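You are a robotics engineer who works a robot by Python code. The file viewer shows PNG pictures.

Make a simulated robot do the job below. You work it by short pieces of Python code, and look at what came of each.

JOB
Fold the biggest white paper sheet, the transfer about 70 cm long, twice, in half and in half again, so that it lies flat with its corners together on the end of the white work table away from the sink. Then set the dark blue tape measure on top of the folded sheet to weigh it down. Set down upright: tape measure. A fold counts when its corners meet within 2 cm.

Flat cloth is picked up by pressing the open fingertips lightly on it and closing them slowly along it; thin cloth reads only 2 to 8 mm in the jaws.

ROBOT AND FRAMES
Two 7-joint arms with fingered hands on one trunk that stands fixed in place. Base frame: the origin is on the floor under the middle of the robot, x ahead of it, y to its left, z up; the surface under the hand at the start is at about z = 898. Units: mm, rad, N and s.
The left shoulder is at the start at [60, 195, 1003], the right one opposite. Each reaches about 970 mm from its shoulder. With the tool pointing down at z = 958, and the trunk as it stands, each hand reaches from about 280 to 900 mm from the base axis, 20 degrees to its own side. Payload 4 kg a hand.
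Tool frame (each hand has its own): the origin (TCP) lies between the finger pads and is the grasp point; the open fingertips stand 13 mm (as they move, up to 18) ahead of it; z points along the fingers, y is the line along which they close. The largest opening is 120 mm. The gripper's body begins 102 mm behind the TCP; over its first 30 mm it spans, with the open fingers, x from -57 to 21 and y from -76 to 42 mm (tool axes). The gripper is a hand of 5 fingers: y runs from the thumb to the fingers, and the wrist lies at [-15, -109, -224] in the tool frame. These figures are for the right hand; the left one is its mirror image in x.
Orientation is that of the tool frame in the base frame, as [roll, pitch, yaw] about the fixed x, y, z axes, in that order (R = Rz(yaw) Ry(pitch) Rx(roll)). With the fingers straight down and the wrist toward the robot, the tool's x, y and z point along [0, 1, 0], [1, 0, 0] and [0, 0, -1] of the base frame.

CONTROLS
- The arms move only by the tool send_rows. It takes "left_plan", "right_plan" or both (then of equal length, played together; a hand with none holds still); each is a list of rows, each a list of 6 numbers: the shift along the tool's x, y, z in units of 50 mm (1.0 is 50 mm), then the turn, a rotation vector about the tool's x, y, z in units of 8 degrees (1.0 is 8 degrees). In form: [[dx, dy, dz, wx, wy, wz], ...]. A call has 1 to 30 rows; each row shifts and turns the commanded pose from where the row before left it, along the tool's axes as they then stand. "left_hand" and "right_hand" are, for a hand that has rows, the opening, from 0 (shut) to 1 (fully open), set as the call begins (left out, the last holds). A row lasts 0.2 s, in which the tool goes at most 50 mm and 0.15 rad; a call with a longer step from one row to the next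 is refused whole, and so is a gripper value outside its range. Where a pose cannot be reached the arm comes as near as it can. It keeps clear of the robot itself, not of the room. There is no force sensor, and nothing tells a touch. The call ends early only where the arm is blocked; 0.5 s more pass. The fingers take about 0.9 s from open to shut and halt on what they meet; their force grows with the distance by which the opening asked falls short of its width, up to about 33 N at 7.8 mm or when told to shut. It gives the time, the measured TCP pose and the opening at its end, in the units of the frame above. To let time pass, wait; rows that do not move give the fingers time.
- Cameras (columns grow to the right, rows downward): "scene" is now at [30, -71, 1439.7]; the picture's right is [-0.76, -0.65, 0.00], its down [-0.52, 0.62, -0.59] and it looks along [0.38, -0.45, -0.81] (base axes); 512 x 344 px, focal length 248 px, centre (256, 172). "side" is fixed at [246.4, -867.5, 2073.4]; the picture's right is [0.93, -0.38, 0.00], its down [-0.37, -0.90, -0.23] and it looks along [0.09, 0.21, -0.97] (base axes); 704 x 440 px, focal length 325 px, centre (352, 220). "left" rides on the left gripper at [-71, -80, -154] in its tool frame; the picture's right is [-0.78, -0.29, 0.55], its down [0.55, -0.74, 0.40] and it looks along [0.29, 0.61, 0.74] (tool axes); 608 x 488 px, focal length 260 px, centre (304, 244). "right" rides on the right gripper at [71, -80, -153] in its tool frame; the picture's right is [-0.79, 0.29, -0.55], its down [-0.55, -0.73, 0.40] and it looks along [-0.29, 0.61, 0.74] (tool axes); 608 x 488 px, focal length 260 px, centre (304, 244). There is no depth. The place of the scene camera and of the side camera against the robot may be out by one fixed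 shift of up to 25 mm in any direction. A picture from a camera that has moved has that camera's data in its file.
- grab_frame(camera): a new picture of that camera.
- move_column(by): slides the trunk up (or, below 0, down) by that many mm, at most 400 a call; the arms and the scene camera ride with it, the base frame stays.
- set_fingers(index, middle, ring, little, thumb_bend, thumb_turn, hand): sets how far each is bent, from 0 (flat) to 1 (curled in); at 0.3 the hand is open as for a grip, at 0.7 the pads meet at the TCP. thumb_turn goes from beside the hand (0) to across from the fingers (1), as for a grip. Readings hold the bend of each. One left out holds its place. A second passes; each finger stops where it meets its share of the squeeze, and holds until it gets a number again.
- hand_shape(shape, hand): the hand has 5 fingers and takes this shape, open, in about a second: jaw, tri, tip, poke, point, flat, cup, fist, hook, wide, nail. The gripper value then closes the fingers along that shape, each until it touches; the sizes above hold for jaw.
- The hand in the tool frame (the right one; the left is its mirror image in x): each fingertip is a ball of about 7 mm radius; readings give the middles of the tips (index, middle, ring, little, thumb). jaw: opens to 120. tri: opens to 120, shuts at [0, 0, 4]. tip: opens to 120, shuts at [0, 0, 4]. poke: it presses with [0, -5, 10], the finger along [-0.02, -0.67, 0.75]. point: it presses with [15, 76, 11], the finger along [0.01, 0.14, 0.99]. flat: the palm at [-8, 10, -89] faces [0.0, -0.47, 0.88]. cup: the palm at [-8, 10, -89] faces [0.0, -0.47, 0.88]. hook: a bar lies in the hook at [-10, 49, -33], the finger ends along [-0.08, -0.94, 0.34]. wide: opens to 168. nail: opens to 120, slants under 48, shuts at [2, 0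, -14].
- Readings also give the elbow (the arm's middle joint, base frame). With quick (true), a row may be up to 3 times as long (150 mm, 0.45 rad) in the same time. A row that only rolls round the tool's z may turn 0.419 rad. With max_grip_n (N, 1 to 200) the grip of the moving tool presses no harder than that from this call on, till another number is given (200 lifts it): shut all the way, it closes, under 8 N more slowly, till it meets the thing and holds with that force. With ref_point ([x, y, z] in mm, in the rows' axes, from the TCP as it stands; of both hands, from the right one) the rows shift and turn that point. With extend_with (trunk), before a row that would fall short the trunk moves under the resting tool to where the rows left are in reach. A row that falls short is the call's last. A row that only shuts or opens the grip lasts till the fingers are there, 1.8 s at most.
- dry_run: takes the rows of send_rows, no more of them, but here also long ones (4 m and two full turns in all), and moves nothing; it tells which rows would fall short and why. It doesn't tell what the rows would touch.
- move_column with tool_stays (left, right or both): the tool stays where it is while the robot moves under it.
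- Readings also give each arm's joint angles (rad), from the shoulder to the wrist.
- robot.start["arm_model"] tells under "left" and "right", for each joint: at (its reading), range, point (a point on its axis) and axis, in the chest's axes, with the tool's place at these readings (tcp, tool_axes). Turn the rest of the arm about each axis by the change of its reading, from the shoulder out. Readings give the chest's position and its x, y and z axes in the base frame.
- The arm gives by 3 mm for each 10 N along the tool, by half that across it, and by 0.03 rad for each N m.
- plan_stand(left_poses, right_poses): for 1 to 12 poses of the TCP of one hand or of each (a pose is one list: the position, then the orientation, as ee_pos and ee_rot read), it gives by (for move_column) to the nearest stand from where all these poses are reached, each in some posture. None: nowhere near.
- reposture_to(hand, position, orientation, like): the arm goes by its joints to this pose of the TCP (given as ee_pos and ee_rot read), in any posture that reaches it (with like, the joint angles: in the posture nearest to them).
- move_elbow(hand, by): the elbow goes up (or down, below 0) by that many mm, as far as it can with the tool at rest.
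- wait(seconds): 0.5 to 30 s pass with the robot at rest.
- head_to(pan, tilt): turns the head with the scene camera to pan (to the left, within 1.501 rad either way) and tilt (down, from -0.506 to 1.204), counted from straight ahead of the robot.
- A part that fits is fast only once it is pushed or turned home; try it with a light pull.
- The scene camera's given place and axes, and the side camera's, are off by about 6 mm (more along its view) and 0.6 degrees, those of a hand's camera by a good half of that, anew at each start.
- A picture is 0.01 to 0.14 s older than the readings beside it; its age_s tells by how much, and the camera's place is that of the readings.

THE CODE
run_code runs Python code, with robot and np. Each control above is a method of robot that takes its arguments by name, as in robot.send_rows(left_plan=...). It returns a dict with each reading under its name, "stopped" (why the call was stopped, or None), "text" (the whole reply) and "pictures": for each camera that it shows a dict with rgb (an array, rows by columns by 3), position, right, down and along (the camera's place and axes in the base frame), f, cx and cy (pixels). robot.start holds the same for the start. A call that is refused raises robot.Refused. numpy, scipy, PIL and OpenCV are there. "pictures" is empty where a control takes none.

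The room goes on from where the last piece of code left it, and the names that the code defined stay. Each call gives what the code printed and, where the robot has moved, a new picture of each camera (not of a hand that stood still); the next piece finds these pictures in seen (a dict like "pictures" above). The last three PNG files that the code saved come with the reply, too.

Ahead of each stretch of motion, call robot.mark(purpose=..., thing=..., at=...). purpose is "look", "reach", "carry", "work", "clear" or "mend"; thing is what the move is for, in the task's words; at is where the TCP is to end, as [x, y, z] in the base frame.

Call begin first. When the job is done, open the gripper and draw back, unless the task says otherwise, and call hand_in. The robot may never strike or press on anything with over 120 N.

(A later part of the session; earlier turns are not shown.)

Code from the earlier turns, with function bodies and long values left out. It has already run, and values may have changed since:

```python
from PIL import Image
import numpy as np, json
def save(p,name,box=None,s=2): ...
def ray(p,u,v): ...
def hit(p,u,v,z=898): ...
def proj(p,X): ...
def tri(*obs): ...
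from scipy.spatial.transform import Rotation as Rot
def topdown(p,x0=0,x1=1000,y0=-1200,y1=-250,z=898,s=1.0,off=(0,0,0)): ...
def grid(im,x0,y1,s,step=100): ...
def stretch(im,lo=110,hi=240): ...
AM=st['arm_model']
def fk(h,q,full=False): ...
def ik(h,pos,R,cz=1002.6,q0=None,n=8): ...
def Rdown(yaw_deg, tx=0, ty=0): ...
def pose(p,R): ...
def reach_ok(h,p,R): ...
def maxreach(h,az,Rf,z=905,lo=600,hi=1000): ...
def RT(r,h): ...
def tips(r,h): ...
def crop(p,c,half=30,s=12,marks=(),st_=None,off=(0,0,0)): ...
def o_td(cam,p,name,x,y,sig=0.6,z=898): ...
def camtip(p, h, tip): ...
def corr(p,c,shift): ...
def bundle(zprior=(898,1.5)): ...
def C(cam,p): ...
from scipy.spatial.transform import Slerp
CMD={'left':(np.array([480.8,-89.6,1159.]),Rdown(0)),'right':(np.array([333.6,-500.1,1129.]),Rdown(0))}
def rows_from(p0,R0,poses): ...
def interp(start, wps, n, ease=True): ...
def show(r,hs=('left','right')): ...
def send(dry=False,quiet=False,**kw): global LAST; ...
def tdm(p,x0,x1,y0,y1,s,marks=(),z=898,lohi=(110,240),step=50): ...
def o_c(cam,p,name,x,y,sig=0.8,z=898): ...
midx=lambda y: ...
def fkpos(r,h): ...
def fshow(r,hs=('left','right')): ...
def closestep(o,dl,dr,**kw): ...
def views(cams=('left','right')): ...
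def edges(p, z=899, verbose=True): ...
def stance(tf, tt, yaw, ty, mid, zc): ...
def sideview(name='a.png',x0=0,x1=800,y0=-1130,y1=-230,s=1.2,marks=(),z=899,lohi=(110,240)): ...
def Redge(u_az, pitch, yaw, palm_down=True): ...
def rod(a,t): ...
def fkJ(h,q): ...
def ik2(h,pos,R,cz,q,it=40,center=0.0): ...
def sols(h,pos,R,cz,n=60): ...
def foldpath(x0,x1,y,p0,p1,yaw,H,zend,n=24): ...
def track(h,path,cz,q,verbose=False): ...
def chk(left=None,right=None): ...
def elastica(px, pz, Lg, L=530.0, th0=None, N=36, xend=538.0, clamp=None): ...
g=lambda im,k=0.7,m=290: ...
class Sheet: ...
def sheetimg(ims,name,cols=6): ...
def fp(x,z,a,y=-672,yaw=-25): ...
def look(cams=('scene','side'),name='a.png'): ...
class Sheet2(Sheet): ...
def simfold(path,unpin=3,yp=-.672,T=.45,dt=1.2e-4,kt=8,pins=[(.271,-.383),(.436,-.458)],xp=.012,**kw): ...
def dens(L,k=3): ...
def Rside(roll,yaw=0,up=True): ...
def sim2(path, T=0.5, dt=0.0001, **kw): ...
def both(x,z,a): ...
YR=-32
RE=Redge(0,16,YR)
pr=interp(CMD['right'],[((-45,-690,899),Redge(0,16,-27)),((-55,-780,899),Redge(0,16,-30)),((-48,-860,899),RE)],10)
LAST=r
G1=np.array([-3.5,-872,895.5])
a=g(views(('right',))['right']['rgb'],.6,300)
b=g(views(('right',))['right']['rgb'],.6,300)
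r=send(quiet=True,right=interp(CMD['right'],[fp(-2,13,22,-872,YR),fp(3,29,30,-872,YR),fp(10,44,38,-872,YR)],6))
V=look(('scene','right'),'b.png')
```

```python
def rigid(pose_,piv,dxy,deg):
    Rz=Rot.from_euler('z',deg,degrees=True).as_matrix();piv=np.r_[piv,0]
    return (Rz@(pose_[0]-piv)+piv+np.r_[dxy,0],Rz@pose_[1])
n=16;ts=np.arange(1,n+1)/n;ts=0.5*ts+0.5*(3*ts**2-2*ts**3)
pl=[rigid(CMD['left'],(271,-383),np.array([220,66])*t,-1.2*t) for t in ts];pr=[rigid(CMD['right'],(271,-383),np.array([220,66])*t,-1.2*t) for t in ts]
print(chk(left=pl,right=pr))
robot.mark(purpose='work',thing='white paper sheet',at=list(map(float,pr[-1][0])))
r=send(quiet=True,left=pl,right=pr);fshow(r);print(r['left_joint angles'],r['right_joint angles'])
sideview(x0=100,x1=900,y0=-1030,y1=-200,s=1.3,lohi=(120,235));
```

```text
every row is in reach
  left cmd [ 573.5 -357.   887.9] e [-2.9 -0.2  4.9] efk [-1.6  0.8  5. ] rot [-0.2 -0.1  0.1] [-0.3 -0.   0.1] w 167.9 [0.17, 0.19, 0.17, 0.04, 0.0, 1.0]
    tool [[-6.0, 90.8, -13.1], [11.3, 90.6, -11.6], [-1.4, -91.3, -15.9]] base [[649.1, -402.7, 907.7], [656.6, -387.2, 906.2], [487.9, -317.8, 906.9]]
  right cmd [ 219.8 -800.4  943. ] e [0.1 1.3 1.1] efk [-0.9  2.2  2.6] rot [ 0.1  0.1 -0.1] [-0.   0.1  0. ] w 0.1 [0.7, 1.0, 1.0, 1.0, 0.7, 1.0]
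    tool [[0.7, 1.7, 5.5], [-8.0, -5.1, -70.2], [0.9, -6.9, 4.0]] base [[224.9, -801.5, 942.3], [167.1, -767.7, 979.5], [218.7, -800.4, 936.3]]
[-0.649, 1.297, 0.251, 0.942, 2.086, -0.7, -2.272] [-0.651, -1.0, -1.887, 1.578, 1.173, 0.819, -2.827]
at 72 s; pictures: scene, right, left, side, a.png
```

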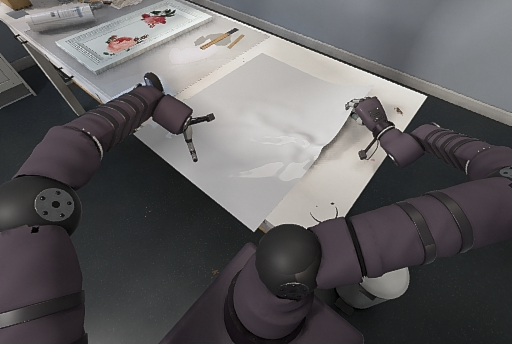

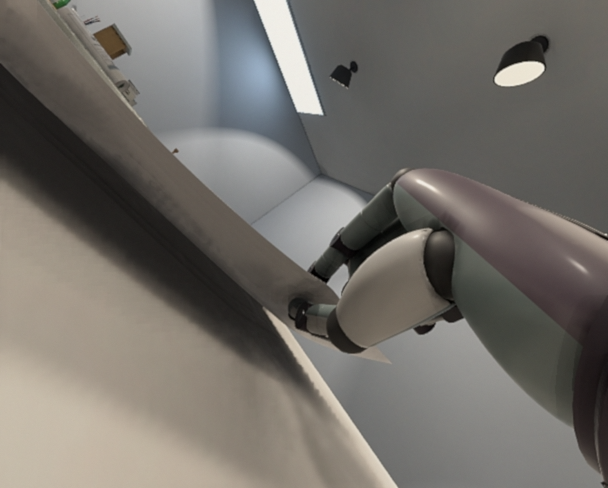

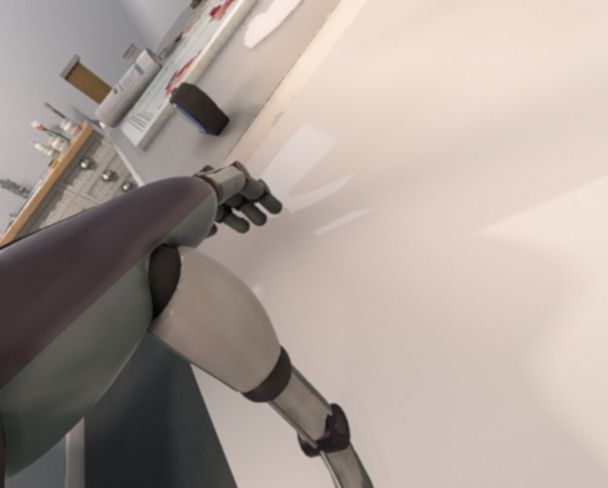

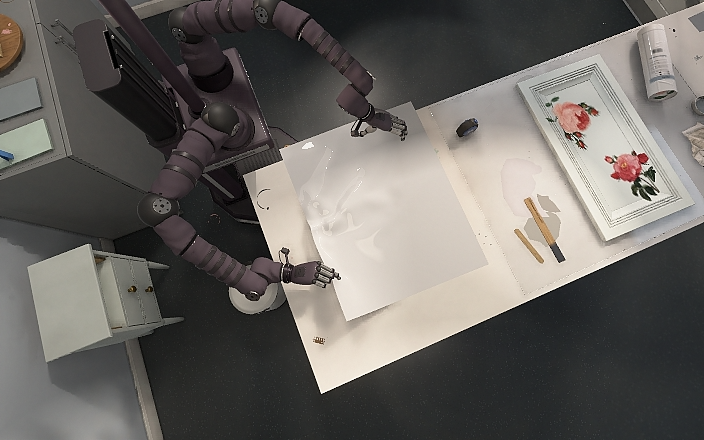

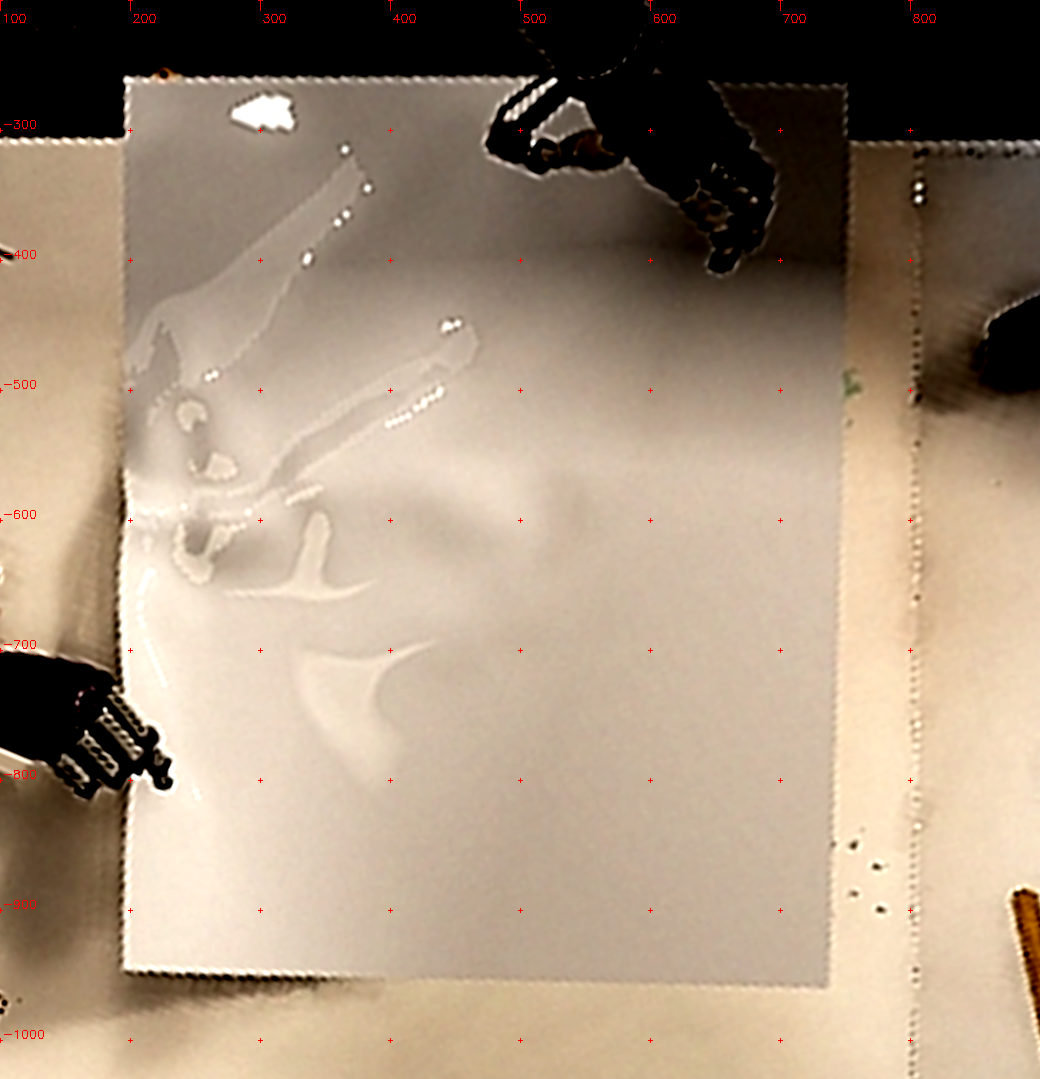

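```python
YL=-35
GL=np.array([241,-283,897.])
RS=Rside(0,YL)
XZ=[(0,0,0),(12,42,36),(32,85,58),(39,150,72),(29,230,78),(15,320,86),(65,290,106),(140,220,126),(205,125,145),(245,55,152),(255,38,155)]
foldL=[(GL+[x,0,z],Rside(a,YL)) for x,z,a in XZ]
p0,R0=CMD['left']
def slerp(Ra,Rb,t): return Slerp([0,1],Rot.from_matrix([Ra,Rb]))([t]).as_matrix()[0]
cands={}
cands['direct']=[(p0+[-5,10,35],R0),((480,-240,985),slerp(R0,RS,.4)),((350,-195,940),slerp(R0,RS,.85)),(GL+[45,65,0],RS)]
cands['yawfirst']=[(p0+[-5,10,35],R0),((480,-260,985),Rdown(-90,-20)),((370,-200,960),Rot.from_rotvec(Rdown(-125)[:,0]*np.radians(0)).as_matrix()@Rside(0,YL)),(GL+[45,65,0],RS)]
for k,w in cands.items():
    pl=interp(CMD['left'],w,14)
    print(k,chk(left=pl+foldL), track('left',pl+foldL[:1],1102,np.array(LAST['left_joint angles'])))
print(np.degrees(Rot.from_matrix(R0.T@RS).magnitude()), R0, RS)
```

```text
direct left hand would fall short: row 16, 17, 18, 19, 20, 21, 22, 23, 24, 25 (row 16: the arm would meet the robot's body; short by 11.0 mm and 0.157 rad; another posture of the arm reaches the last pose; with extend_with the robot looks for a place from which the rows are in reach) (np.float64(0.0), np.float64(0.51), np.float64(0.21))
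yawfirst left hand would fall short: row 4, 5, 6, 16, 17, 18, 19, 20, 21, 22, 23, 24, 25 (row 4: joint 7 at its end (1 is at the shoulder); short by 17.0 mm and 0.14 rad; another posture of the arm reaches the last pose; with extend_with the robot looks for a place from which the rows are in reach) (np.float64(86.0), np.float64(0.04), np.float64(0.49))
115.64043995032559 [[ 0.4  0.9  0. ]
 [ 0.9 -0.4 -0. ]
 [-0.   0.  -1. ]] [[-0.8  0.  -0.6]
 [ 0.6  0.  -0.8]
 [ 0.  -1.   0. ]]
at 72 s; pictures: scene, side
```

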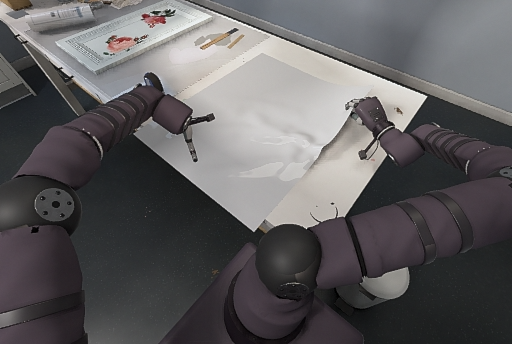

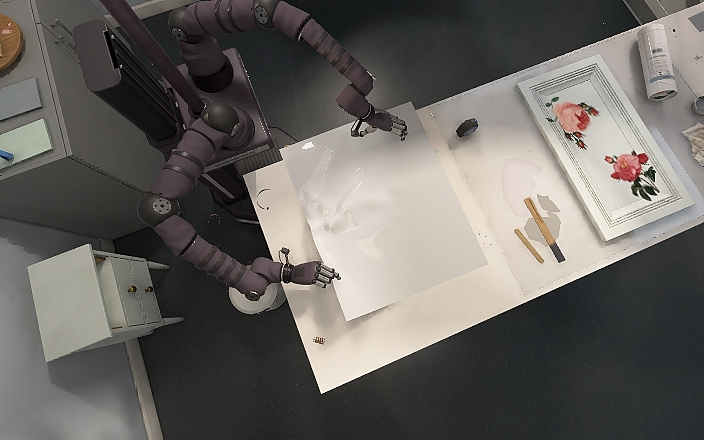

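```python
robot.mark(purpose='reach',thing='white paper sheet',at=list(map(float,GL+[35,50,0])))
r=send(quiet=True,left=interp(CMD['left'],[(p0+[-8,14,50],R0)],3))
r=robot.hand_shape(shape='tip',hand='left');LAST=r
pl=interp(CMD['left'],[((480,-240,985),slerp(R0,RS,.4)),((360,-195,940),slerp(R0,RS,.85)),(GL+[35,50,0],RS)],20)
print(chk(left=pl))
r=send(quiet=True,left=pl,left_hand=0.35);fshow(r);print(r['left_joint angles'],r['left_elbow'])
print(chk(left=foldL))
V=look(('scene','left'),'b.png')
```

```text
every row is in reach
  left cmd [ 276. -233.  897.] e [-0.5 -0.7  2.1] efk [1.3 0.2 1.7] rot [-0.   0.  -0.1] [-0.  -0.2  0.1] w 40.2 [0.55, 0.93, 0.95, 0.96, 0.57, 1.0]
    tool [[-0.4, 28.0, 5.1], [9.4, -7.7, -56.6], [0.1, -29.2, 3.8]] base [[272.9, -238.1, 871.1], [300.3, -182.0, 906.8], [273.3, -236.8, 928.3]]
  right cmd [ 219.8 -800.4  943. ] e [-0.4  0.6  0.3] efk [1.3 1.9 2.2] rot [ 0.1  0.1 -0.1] [ 0.   0.1 -0.1] w 0.1 [0.7, 1.0, 1.0, 1.0, 0.7, 1.0]
    tool [[0.7, 1.7, 5.5], [-8.0, -5.1, -70.2], [-1.3, -6.6, 3.9]] base [[224.4, -802.2, 941.5], [166.6, -768.4, 978.7], [217.3, -802.9, 936.5]]
[0.365, 1.375, 0.803, 1.991, 2.461, -0.541, -1.325] [399.8, 304.8, 1107.1]
left hand would fall short: row 7, 8, 9, 10, 11 (row 7: joint 2, 5 at its end (1 is at the shoulder); short by 49.0 mm and 0.297 rad; another posture of the arm reaches the last pose; with extend_with the robot looks for a place from which the rows are in reach)
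at 79 s; pictures: scene, left, side, b.png
```

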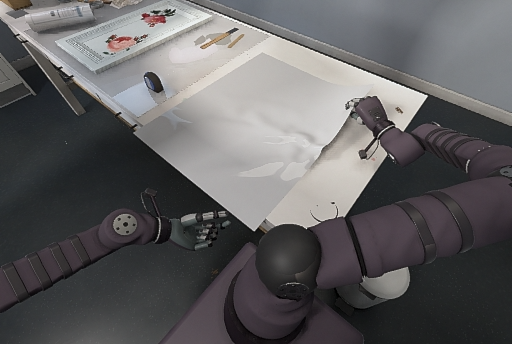

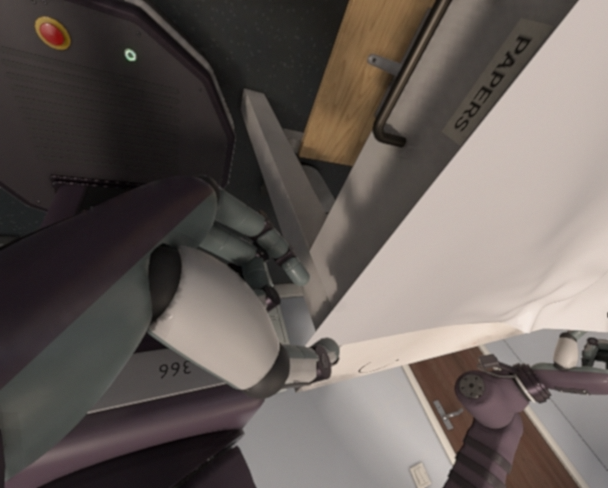

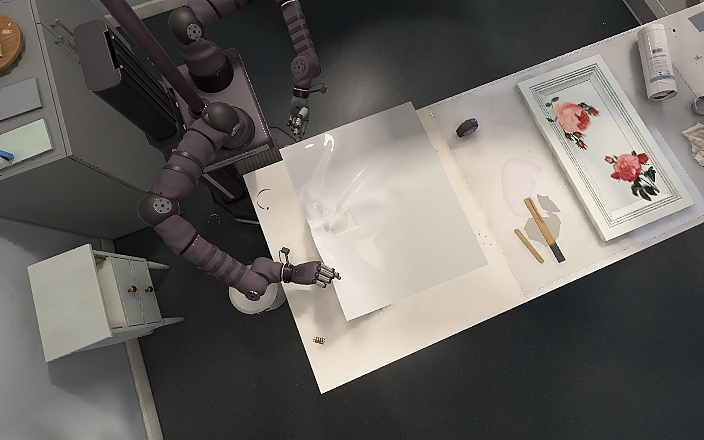

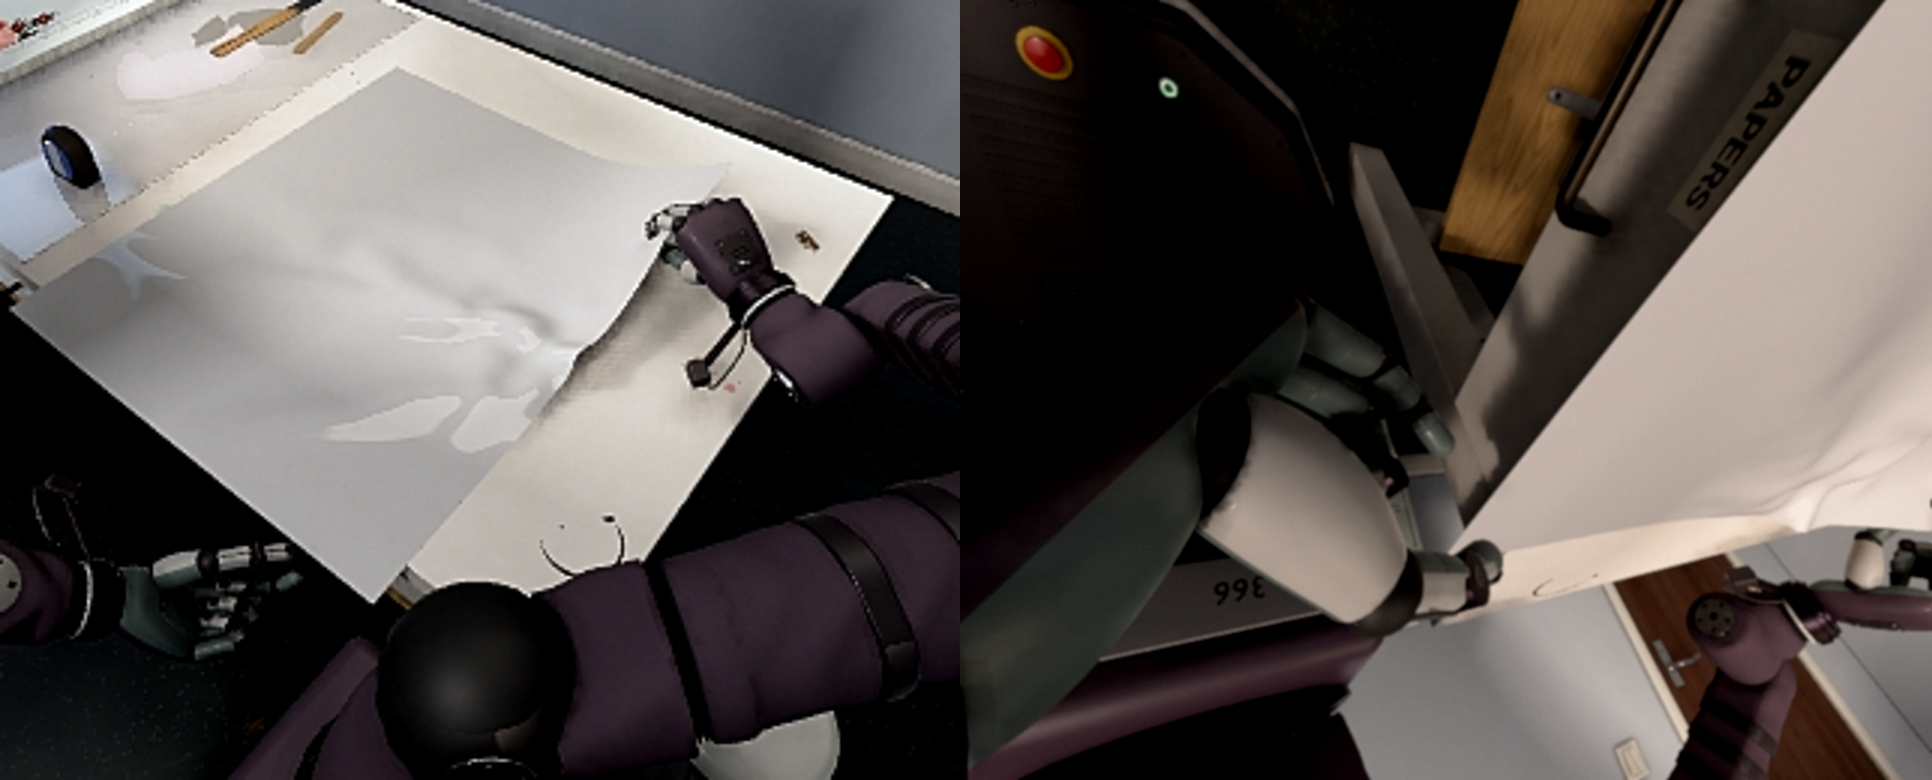

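```python
def selfmotion(h,pos,R,cz,q,sign,n=120,step=0.06):
    out=[];prev=None;rg=np.array(AM[h]['range'])
    for i in range(n):
        T,Rt,pts,J=fkJ(h,q);nv=np.linalg.svd(J)[2][-1]
        if prev is None:
            if (fkJ(h,q+nv*1e-3)[2][3,2]-pts[3,2])*sign<0: nv=-nv
        elif nv@prev<0: nv=-nv
        prev=nv;e,q,pts=ik2(h,pos,R,cz,q+nv*step,10)
        out.append((q.copy(),pts[3]))
        if np.minimum(q-rg[:,0],rg[:,1]-q).min()<0.05: break
    return out
foldLd=[(GL+[x,0,z],Rside(a,YL)) for x,z,a in dens(XZ)]
for q,el in selfmotion('left',*CMD['left'],1102,np.array(LAST['left_joint angles']),1)[::8]:
    print(np.round(q,2).tolist(),el,[float(v) for v in track('left',interp(CMD['left'],[foldLd[0]],3)+foldLd,1102,q)])
```

```text
[0.35, 1.36, 0.78, 1.99, 2.5, -0.53, -1.36] [ 398.   299.7 1113.2] [231.3, 0.04, 0.15]
[0.26, 1.25, 0.65, 2.05, 2.82, -0.43, -1.63] [ 398.   284.8 1157. ] [231.3, 0.04, 0.25]
at 79 s; pictures: none, as the robot has not moved
```

```python
q0=np.array(LAST['left_joint angles'])
HP=np.array([[0,28,12],[0,-29,12],[-24,46,-60],[58,46,-60],[58,-10,-60],[-86,-80,-154],[0,-45,-40]])
pre=(GL+[35,50,0],RS)
cl=[]
for m,q,pts in sols('left',*pre,1102,40):
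    for sg in (1,-1):
        for qq,el in [(q,pts[3])]+selfmotion('left',*pre,1102,q,sg,60)[9::10]:
            if any(np.abs(qq-c).max()<0.3 for c in cl): continue
            cl.append(qq)
            res=track('left',interp(pre,[foldLd[0]],3)+foldLd,1102,qq)
            if res[0]>2 or res[1]<0.1: continue
            W=[]
            for t in np.linspace(0,1,21):
                T,R=fk('left',q0+(qq-q0)*t);W.append(T+[0.7,-1.4,1102]+HP@R.T)
            W=np.array(W);print(np.round(qq,2).tolist(),el,[float(v) for v in res],'min',W.min((0,1)),'tcp max dev',np.linalg.norm(W[:,:2].mean(1)-W[0,:2].mean(0),axis=1).max().round())
```

```text
[-0.94, 1.03, -0.41, 1.91, 1.34, 1.05, 0.55] [ 259.4   11.2 1330.7] [0.0, 0.33, 0.18] min [ 255.7 -275.7  739.8] tcp max dev 126.0
[-0.65, 0.95, -0.06, 1.93, 1.09, 0.8, 0.67] [ 307.1   80.1 1328.9] [0.0, 0.33, 0.17] min [ 262.7 -279.9  774.5] tcp max dev 99.0
[-0.38, 0.95, 0.27, 1.97, 0.79, 0.6, 0.87] [ 342.   139.3 1309.3] [0.0, 0.33, 0.19] min [ 262.7 -282.3  799.8] tcp max dev 83.0
[-0.16, 0.99, 0.53, 2.03, 0.43, 0.46, 1.17] [ 365.   186.  1282.1] [0.0, 0.33, 0.2] min [ 262.7 -281.2  814.4] tcp max dev 73.0
[-0.0, 1.05, 0.71, 2.11, 0.03, 0.38, 1.52] [ 379.3  222.  1253.1] [0.0, 0.33, 0.2] min [ 262.3 -277.7  820.1] tcp max dev 66.0
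[0.13, 1.12, 0.84, 2.19, -0.4, 0.35, 1.89] [ 388.7  253.1 1220.3] [0.0, 0.33, 0.19] min [ 259.8 -273.6  820.8] tcp max dev 61.0
[0.27, 1.23, 0.94, 2.25, -0.83, 0.4, 2.24] [ 395.   284.8 1173.5] [0.1, 0.33, 0.22] min [ 252.1 -272.1  820.5] tcp max dev 56.0
[-1.22, 1.2, -0.75, 1.91, 1.57, 1.35, 0.51] [ 200.6  -61.  1303.7] [0.1, 0.33, 0.18] min [ 236.3 -274.5  697.2] tcp max dev 165.0
[-1.44, 1.46, -1.04, 1.91, 1.8, 1.67, 0.55] [ 138.7 -122.1 1241. ] [0.3, 0.33, 0.22] min [ 206.9 -278.4  650. ] tcp max dev 214.0
[0.52, 1.57, 1.13, 2.29, -1.35, 0.75, 2.57] [ 382.2  325.6 1035.9] [0.2, 0.29, 0.26] min [ 208.2 -284.8  830.7] tcp max dev 82.0
[0.67, 1.93, 1.27, 2.3, -1.56, 1.12, 2.62] [337.6 312.  916.2] [0.2, 0.27, 0.34] min [ 161.5 -298.3  838.5] tcp max dev 153.0
[-0.05, 1.01, 0.35, 2.24, -2.4, -0.38, -2.54] [ 376.   221.8 1259.8] [0.0, 0.29, 0.26] min [ 235.1 -269.1  688.3] tcp max dev 301.0
[-0.29, 0.93, 0.15, 2.28, -2.03, -0.53, -2.82] [ 349.5  168.4 1304.7] [0.1, 0.29, 0.26] min [ 222.4 -265.1  676.4] tcp max dev 321.0
[-0.64, 0.91, -0.16, 2.29, -1.78, -0.77, -2.95] [ 305.5   94.  1337. ] [0.3, 0.13, 0.26] min [ 204.6 -264.2  652.3] tcp max dev 358.0
[0.1, 1.1, 0.47, 2.17, -2.83, -0.35, -2.18] [ 389.1  253.2 1219.3] [0.0, 0.29, 0.26] min [ 243.4 -279.1  694.5] tcp max dev 299.0
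[-1.55, 1.57, -1.03, 2.29, -1.26, -1.83, -2.9] [ 100.5 -142.  1206.3] [0.2, 0.12, 0.32] min [ 125.7 -252.3  594.9] tcp max dev 482.0
at 79 s; pictures: none, as the robot has not moved
```

```python
robot.mark(purpose='reach',thing='white paper sheet',at=[285,-210,897])
r=send(quiet=True,left=interp(CMD['left'],[((300,-188,897),RS)],3))
pp=pose((285,-210,897),RS)
r=robot.reposture_to(hand='left',position=pp[:3],orientation=pp[3:],like=[-0.1,1.02,0.6,2.06,0.25,0.42,1.32]);LAST=r
CMD['left']=(np.array([285,-210,897.]),RS);fshow(r,['left']);print(r['stopped'],r['left_joint angles'],r['left_elbow'])
print(chk(left=foldL))
V=look(('scene','left'),'b.png')
```

```text
left cmd [ 285. -210.  897.] e [-0.5 -0.3 -0.1] efk [0.7 2.1 0.2] rot [-0.1 -0.1 -0.2] [-0.2 -0.  -0. ] w 40.2 [0.55, 0.93, 0.95, 0.96, 0.57, 1.0]
    tool [[-0.4, 28.0, 5.1], [9.4, -7.7, -56.6], [0.1, -29.2, 3.8]] base [[281.9, -214.6, 868.9], [309.2, -158.5, 904.8], [282.3, -213.5, 926.1]]
None [-0.061, 0.972, 0.583, 2.073, 0.312, 0.461, 1.236] [369.3, 217.5, 1275.7]
every row is in reach
at 84 s; pictures: scene, left, side, b.png
```

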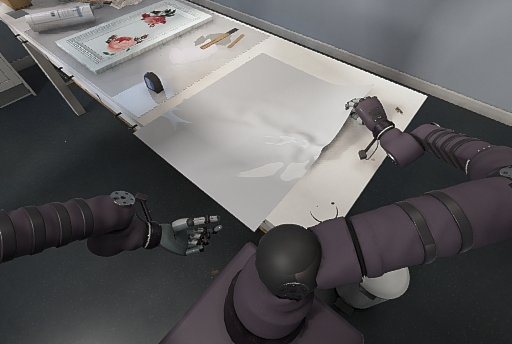

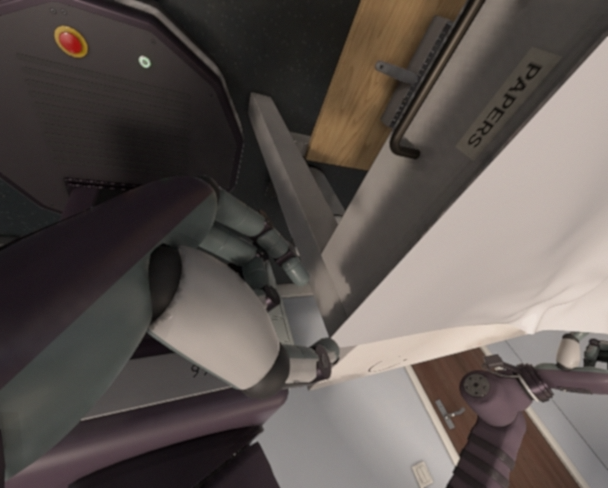

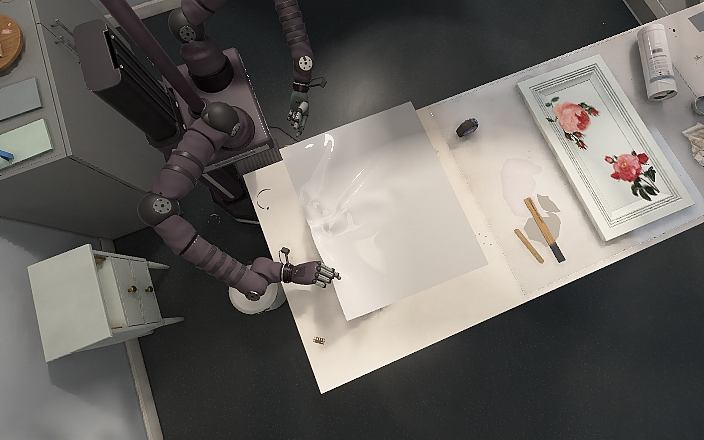

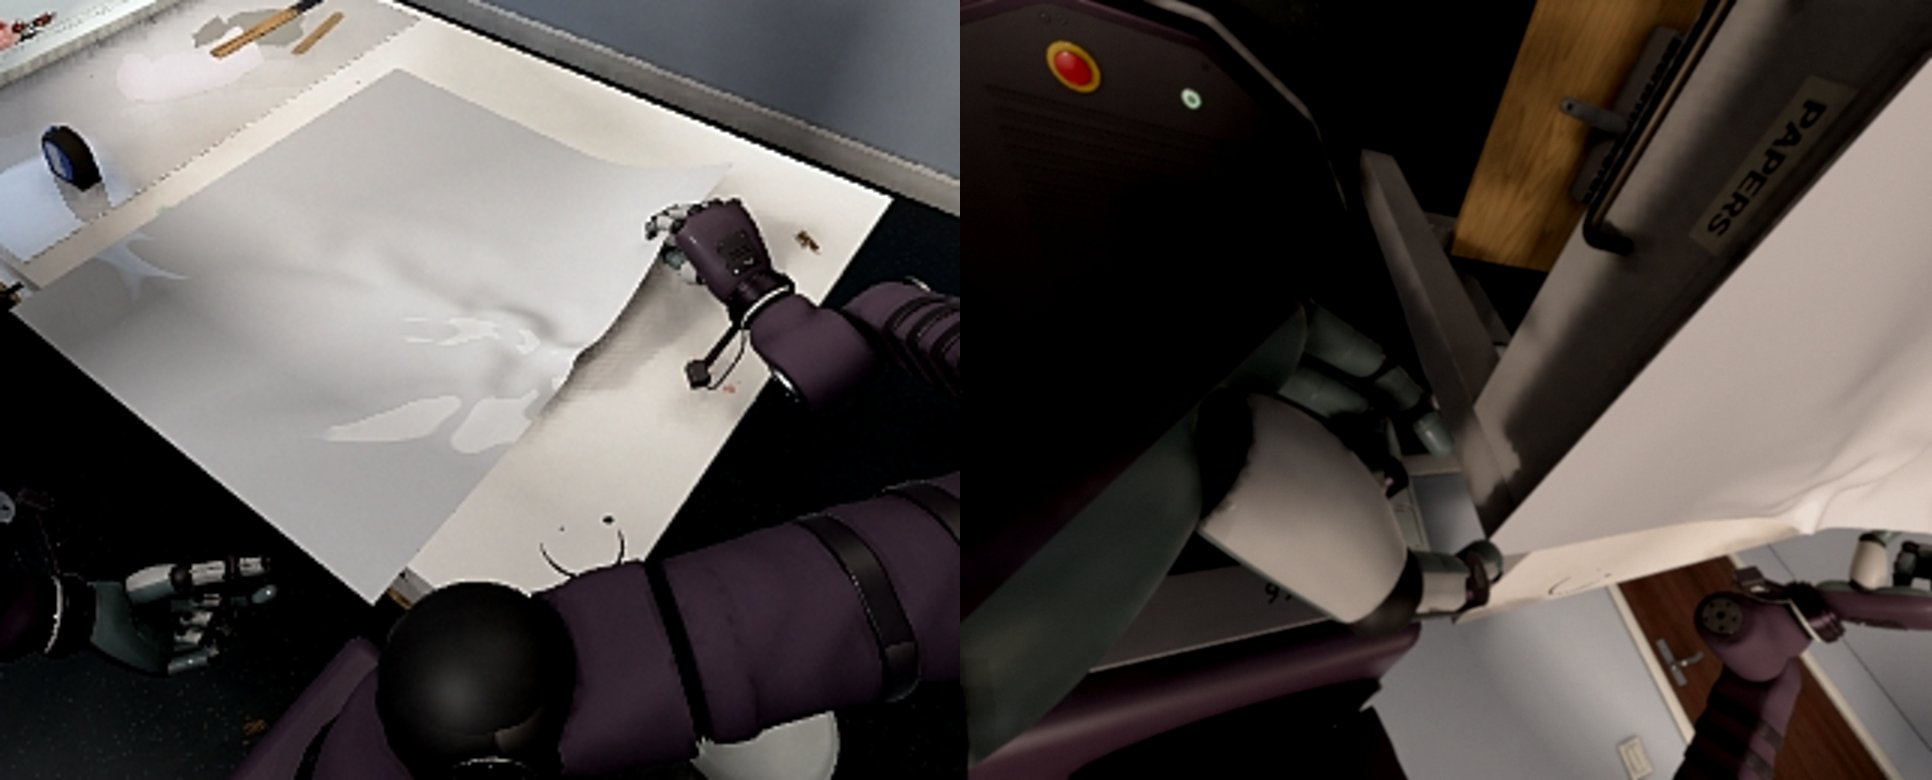

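```python
GL=np.array([238,-281,894.5])
robot.mark(purpose='reach',thing='white paper sheet',at=list(map(float,GL)))
r=send(quiet=True,left=interp(CMD['left'],[(GL,RS)],6));fshow(r,['left'])
a=g(views(('left',))['left']['rgb'],.8,280)
r=send(quiet=True,left=[(GL,RS)],left_hand=0.0,max_grip_n=10);fshow(r)
b=g(views(('left',))['left']['rgb'],.8,280)
Image.fromarray(np.hstack([a[150:450,150:450],b[150:450,150:450]])).resize((1800,900),Image.BICUBIC).save('a.png')
```

```text
left cmd [ 238.  -281.   894.5] e [ 1.2  1.4 -0.7] efk [ 0.6  3.1 -0.2] rot [-0.1 -0.  -0.1] [-0. -0. -0.] w 40.2 [0.55, 0.93, 0.95, 0.96, 0.57, 1.0]
    tool [[-0.4, 28.0, 5.1], [9.4, -7.7, -56.6], [0.1, -29.2, 3.8]] base [[236.6, -283.9, 865.8], [264.0, -227.9, 901.6], [237.0, -282.7, 923.0]]
  left cmd [ 238.  -281.   894.5] e [ 0.8  1.4 -0.3] efk [-0.9  3.2 -0.4] rot [-0.1  0.1 -0.2] [-0.1  0.  -0.1] w 0.1 [0.7, 0.93, 0.95, 0.96, 0.7, 1.0]
    tool [[0.7, 4.0, 5.2], [9.4, -7.7, -56.6], [-0.4, -10.5, 4.1]] base [[235.2, -283.4, 890.2], [263.7, -227.9, 902.1], [236.8, -283.2, 904.7]]
  right cmd [ 219.8 -800.4  943. ] e [-0.6  0.5  0.3] efk [0.6 2.9 1.8] rot [ 0.1  0.1 -0.1] [ 0.   0.  -0.1] w 0.1 [0.7, 1.0, 1.0, 1.0, 0.7, 1.0]
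    tool [[0.7, 1.7, 5.5], [-8.0, -5.1, -70.2], [0.5, -7.0, 4.1]] base [[224.2, -802.3, 941.5], [166.4, -768.5, 978.7], [217.8, -801.6, 935.5]]
at 87 s; pictures: scene, left, side, a.png
```

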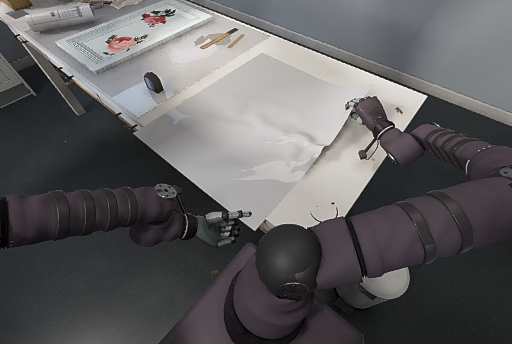

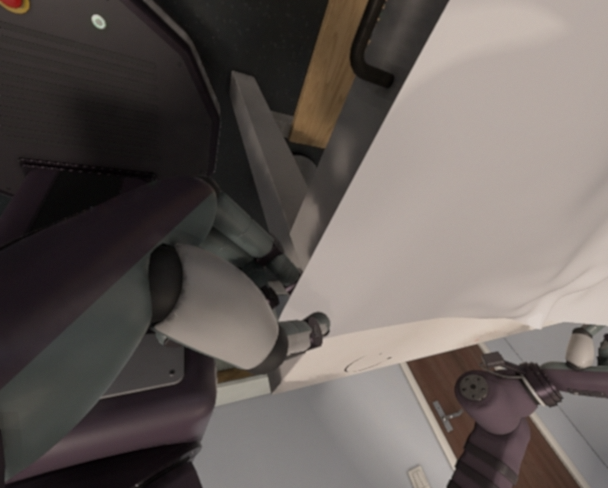

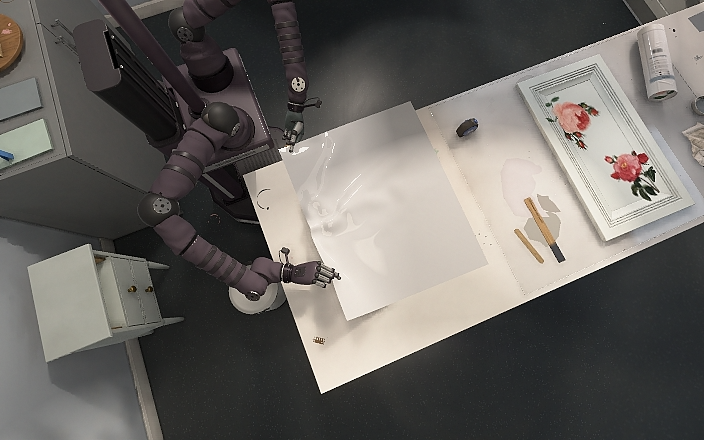

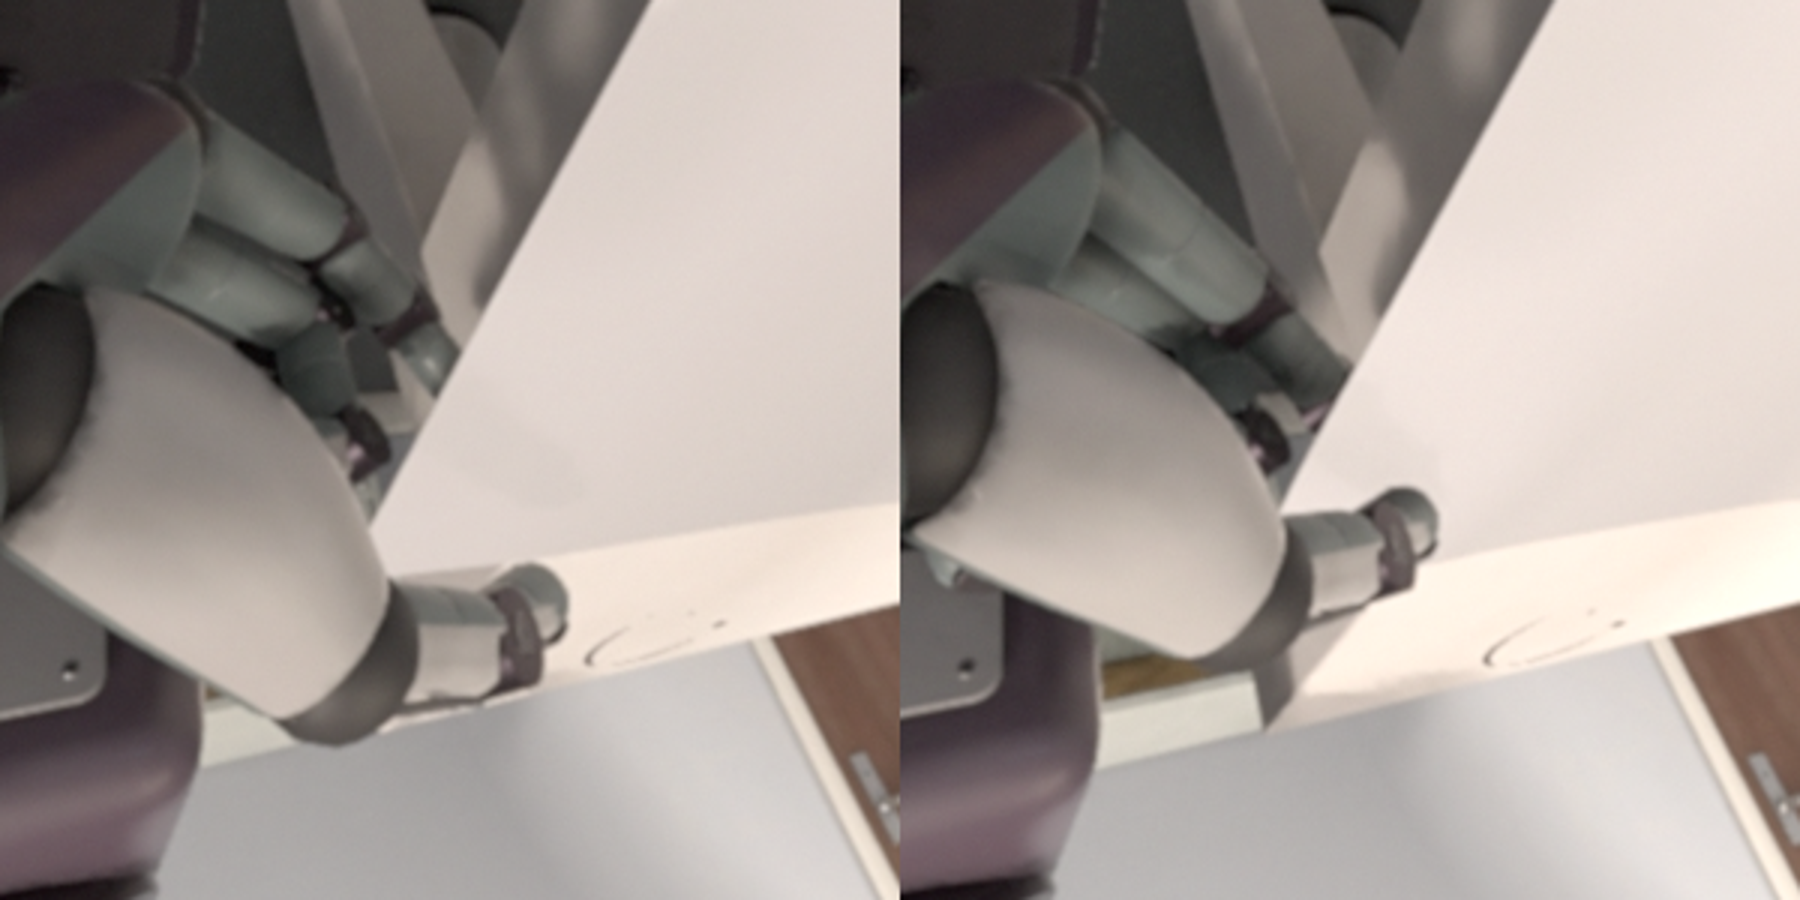

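```python
cP=np.array([0,-3,4.7])
TH=np.radians(-1.1);U_=np.array([np.cos(TH),np.sin(TH),0]);V_=np.array([-np.sin(TH),np.cos(TH),0]);Z_=np.array([0,0,1.])
GR0={'left':CMD['left'][1].copy(),'right':Rot.from_rotvec(V_*np.radians(-38)).as_matrix()@CMD['right'][1]}
pin={h:CMD[h][0]+CMD[h][1]@cP for h in CMD};VV={h:pin[h]@V_ for h in CMD};SO={'left':9.5,'right':-6}
print({h:(pin[h]@U_,VV[h],pin[h][2]) for h in CMD})
def hp(h,u,z,a,dv=0,du=0):
    t=U_*np.cos(np.radians(a))-Z_*np.sin(np.radians(a));R=Rot.from_rotvec(V_*np.radians(a)).as_matrix()@GR0[h]
    return (U_*(u+du)+V_*(VV[h]+dv)+Z_*(899+z)+SO[h]*t-R@cP,R)
def epath(keys,n,ease=True):
    from scipy.interpolate import PchipInterpolator
    K=np.array(keys,float);d=np.maximum(np.hypot(*np.diff(K[:,:2],axis=0).T),np.abs(np.diff(K[:,2]))*4)+1e-6;s=np.r_[0,np.cumsum(d)]/d.sum();t=np.arange(1,n+1)/n
    if ease: t=0.5*t+0.5*(3*t**2-2*t**3)
    return PchipInterpolator(s,K)(np.clip(t,0,s[-1]))
print(hp('right',241.2,35,38)[0],CMD['right'][0],hp('left',231.2,-1.5,0)[0],CMD['left'][0])
K=epath([(231.2,-1.5,0,0),(234,17,18,.4),(241.2,35,38,1)],8)
pl=[hp('left',u,z,a,5*s) for u,z,a,s in K];pr=[hp('right',241.2,35,38,-6*s) for u,z,a,s in K]
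print(chk(left=pl,right=pr))
robot.mark(purpose='work',thing='white paper sheet',at=list(map(float,pl[-1][0])))
r=send(quiet=True,left=pl,right=pr);fshow(r)
V=look(('scene','left'),'b.png')
sideview(x0=100,x1=900,y0=-1030,y1=-200,s=1.1,lohi=(120,235));
```

```text
{'left': (np.float64(240.72921878705955), np.float64(-280.2802815550041), np.float64(897.5)), 'right': (np.float64(236.43157629070424), np.float64(-798.5522360416878), np.float64(938.182048191654))}
[ 219.9 -800.4  942.5] [ 219.8 -800.4  943. ] [ 238.  -281.   894.5] [ 238.  -281.   894.5]
every row is in reach
  left cmd [ 243.6 -276.1  924.2] e [-0.6 -1.1  0.2] efk [-0.6  1.3  1.6] rot [ 0.1 -0.1 -0.2] [ 0.  -0.  -0.2] w 0.1 [0.7, 1.0, 1.0, 1.0, 0.7, 1.0]
    tool [[0.4, 2.6, 5.9], [8.4, -5.4, -69.7], [7.6, -8.1, 3.9]] base [[238.5, -281.8, 924.6], [272.5, -215.2, 909.0], [241.4, -276.2, 936.0]]
  right cmd [ 219.7 -806.4  942.5] e [0.3 1.7 0.3] efk [1.4 4.1 2.2] rot [ 0.1  0.3 -0.1] [-0.   0.2 -0. ] w 0.1 [0.7, 1.0, 1.0, 1.0, 0.7, 1.0]
    tool [[0.7, 1.7, 5.5], [-8.0, -5.1, -70.2], [0.5, -7.0, 4.1]] base [[225.0, -807.1, 941.0], [167.2, -773.5, 978.2], [218.6, -806.4, 935.0]]
at 91 s; pictures: scene, right, left, side, b.png, a.png
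```

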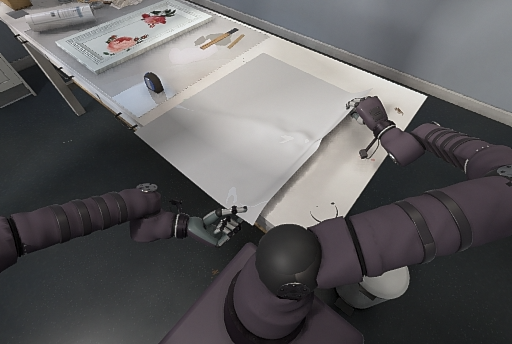

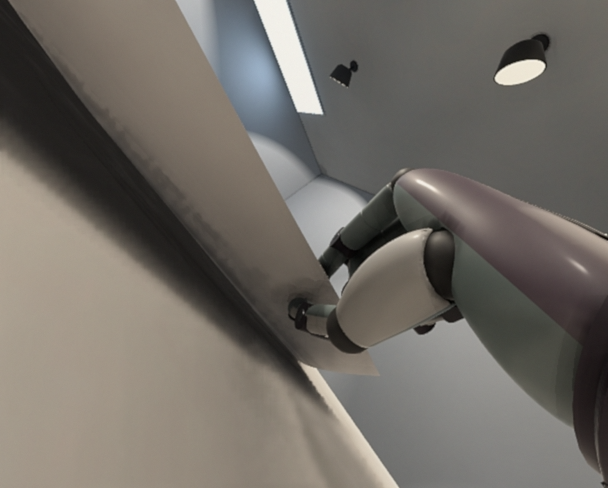

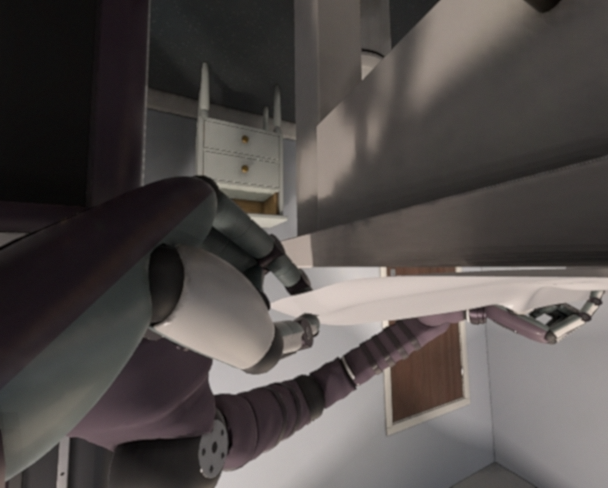

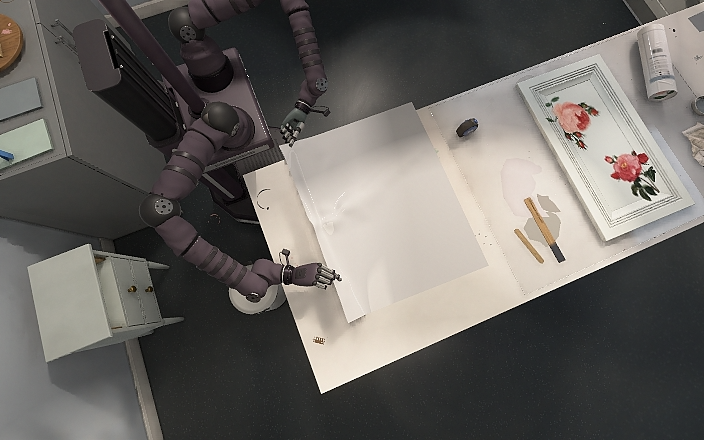

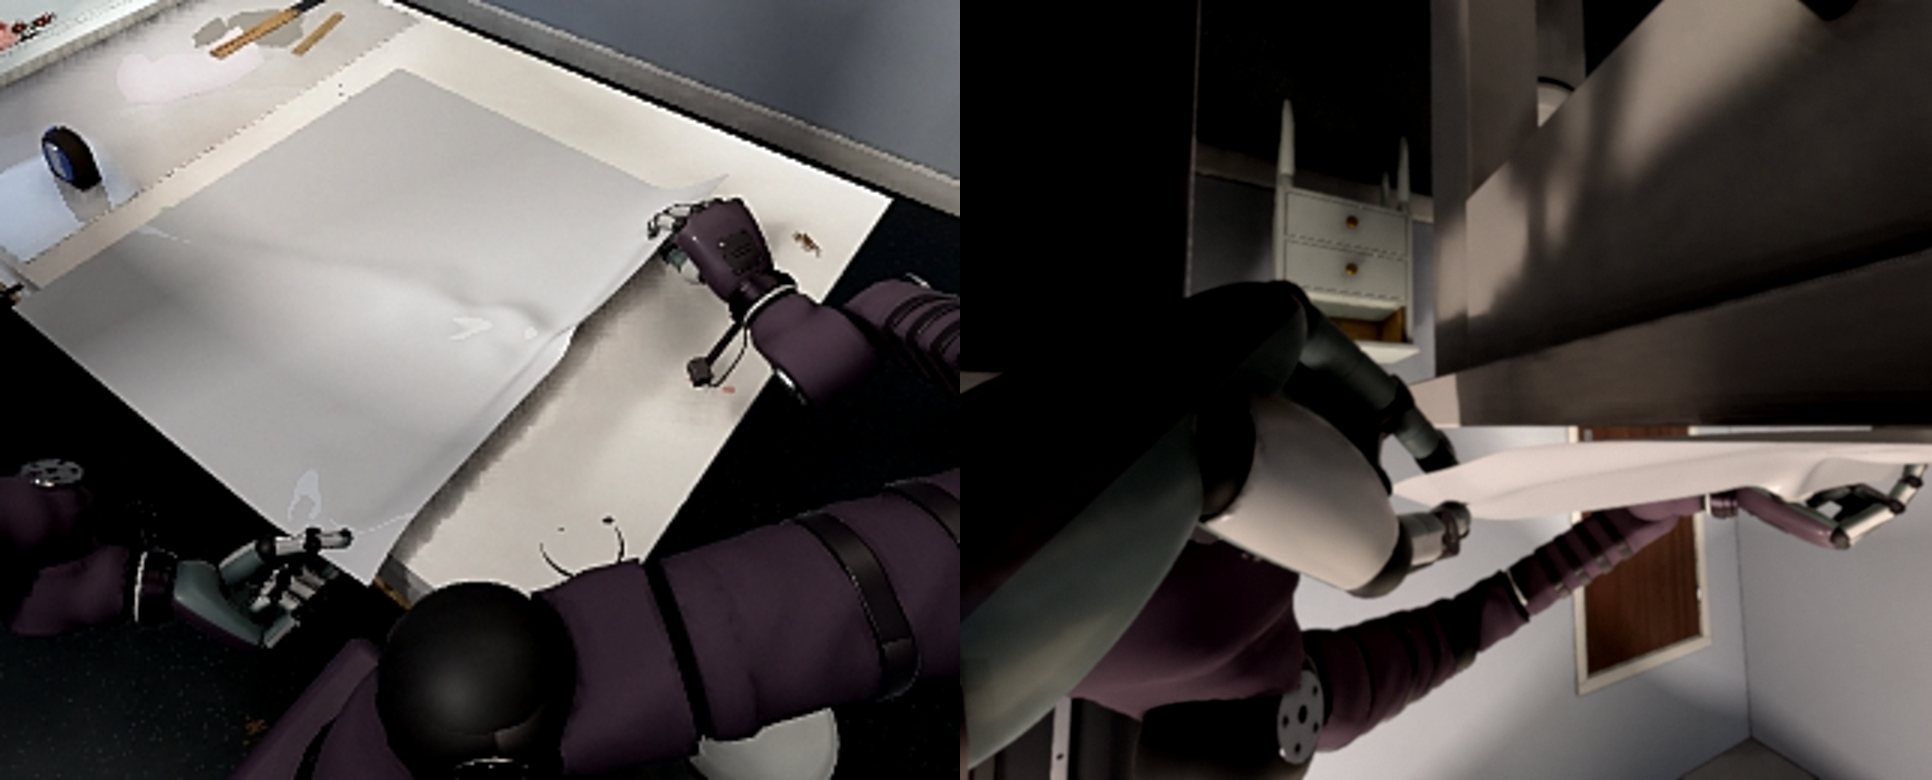

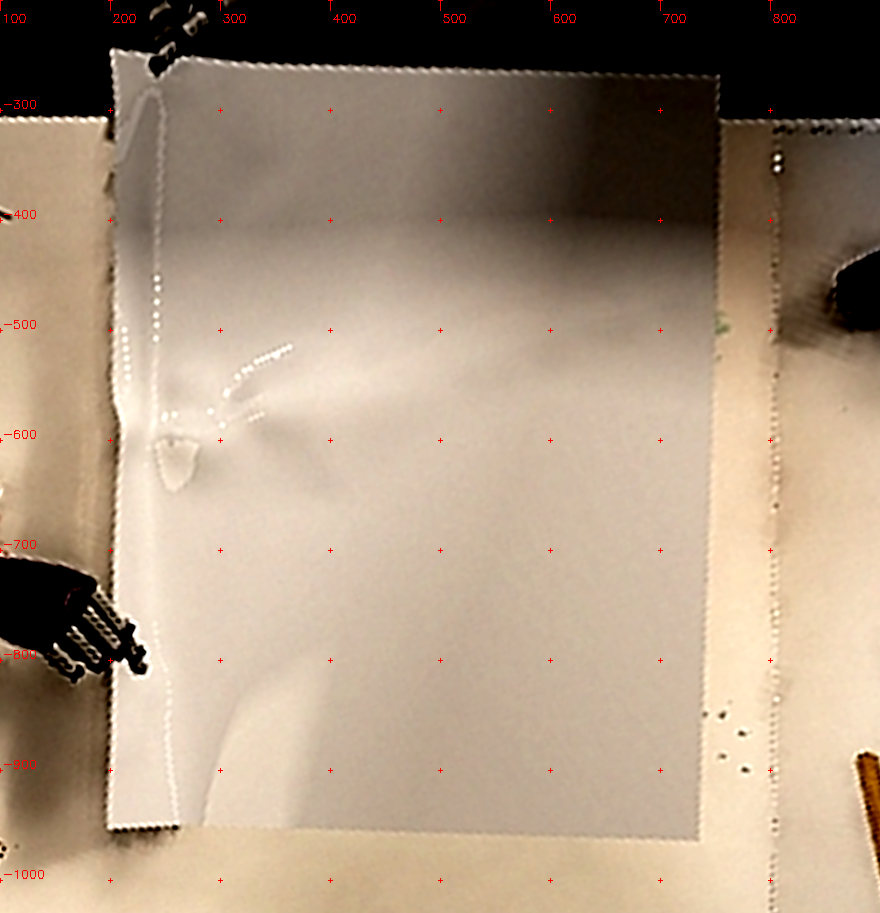

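```python
DV={'left':3.,'right':-5.}
r=send(quiet=True,left=[hp('left',241.2,35,38,DV['left'])],right=[hp('right',241.2,35,38,DV['right'])]);fshow(r)
V=views(('side','scene','left'));S=C('side',V['side']);Sc=C('scene',V['scene']);Lc=C('left',V['left']);tl=tips(r,'left')[[0,4]]
Image.fromarray(np.hstack([crop(S,proj(S,tl[1]),25,12,tl),crop(Sc,proj(Sc,tl[1]),25,12,tl),crop(Lc,proj(Lc,tl[1]),50,6,tl)])).save('a.png')
```

```text
left cmd [ 243.6 -278.1  924.2] e [-0.9 -0.4 -0.2] efk [0.3 1.7 1.4] rot [ 0.1 -0.  -0.2] [-0.  -0.1  0. ] w 0.1 [0.7, 1.0, 1.0, 1.0, 0.7, 1.0]
    tool [[-2.2, 1.8, 6.4], [8.4, -5.4, -69.7], [5.5, -8.0, 4.6]] base [[240.1, -285.0, 923.7], [272.3, -216.5, 908.6], [242.0, -279.2, 934.7]]
  right cmd [ 219.8 -805.4  942.5] e [-0.9  1.2  1. ] efk [-0.6  3.7  2.7] rot [ 0.1  0.3 -0.1] [0.  0.1 0. ] w 0.1 [0.7, 1.0, 1.0, 1.0, 0.7, 1.0]
    tool [[0.7, 1.7, 5.5], [-8.0, -5.1, -70.2], [0.5, -7.0, 4.1]] base [[223.9, -806.6, 941.7], [166.1, -773.0, 978.9], [217.5, -805.9, 935.7]]
at 96 s; pictures: scene, side, a.png
```

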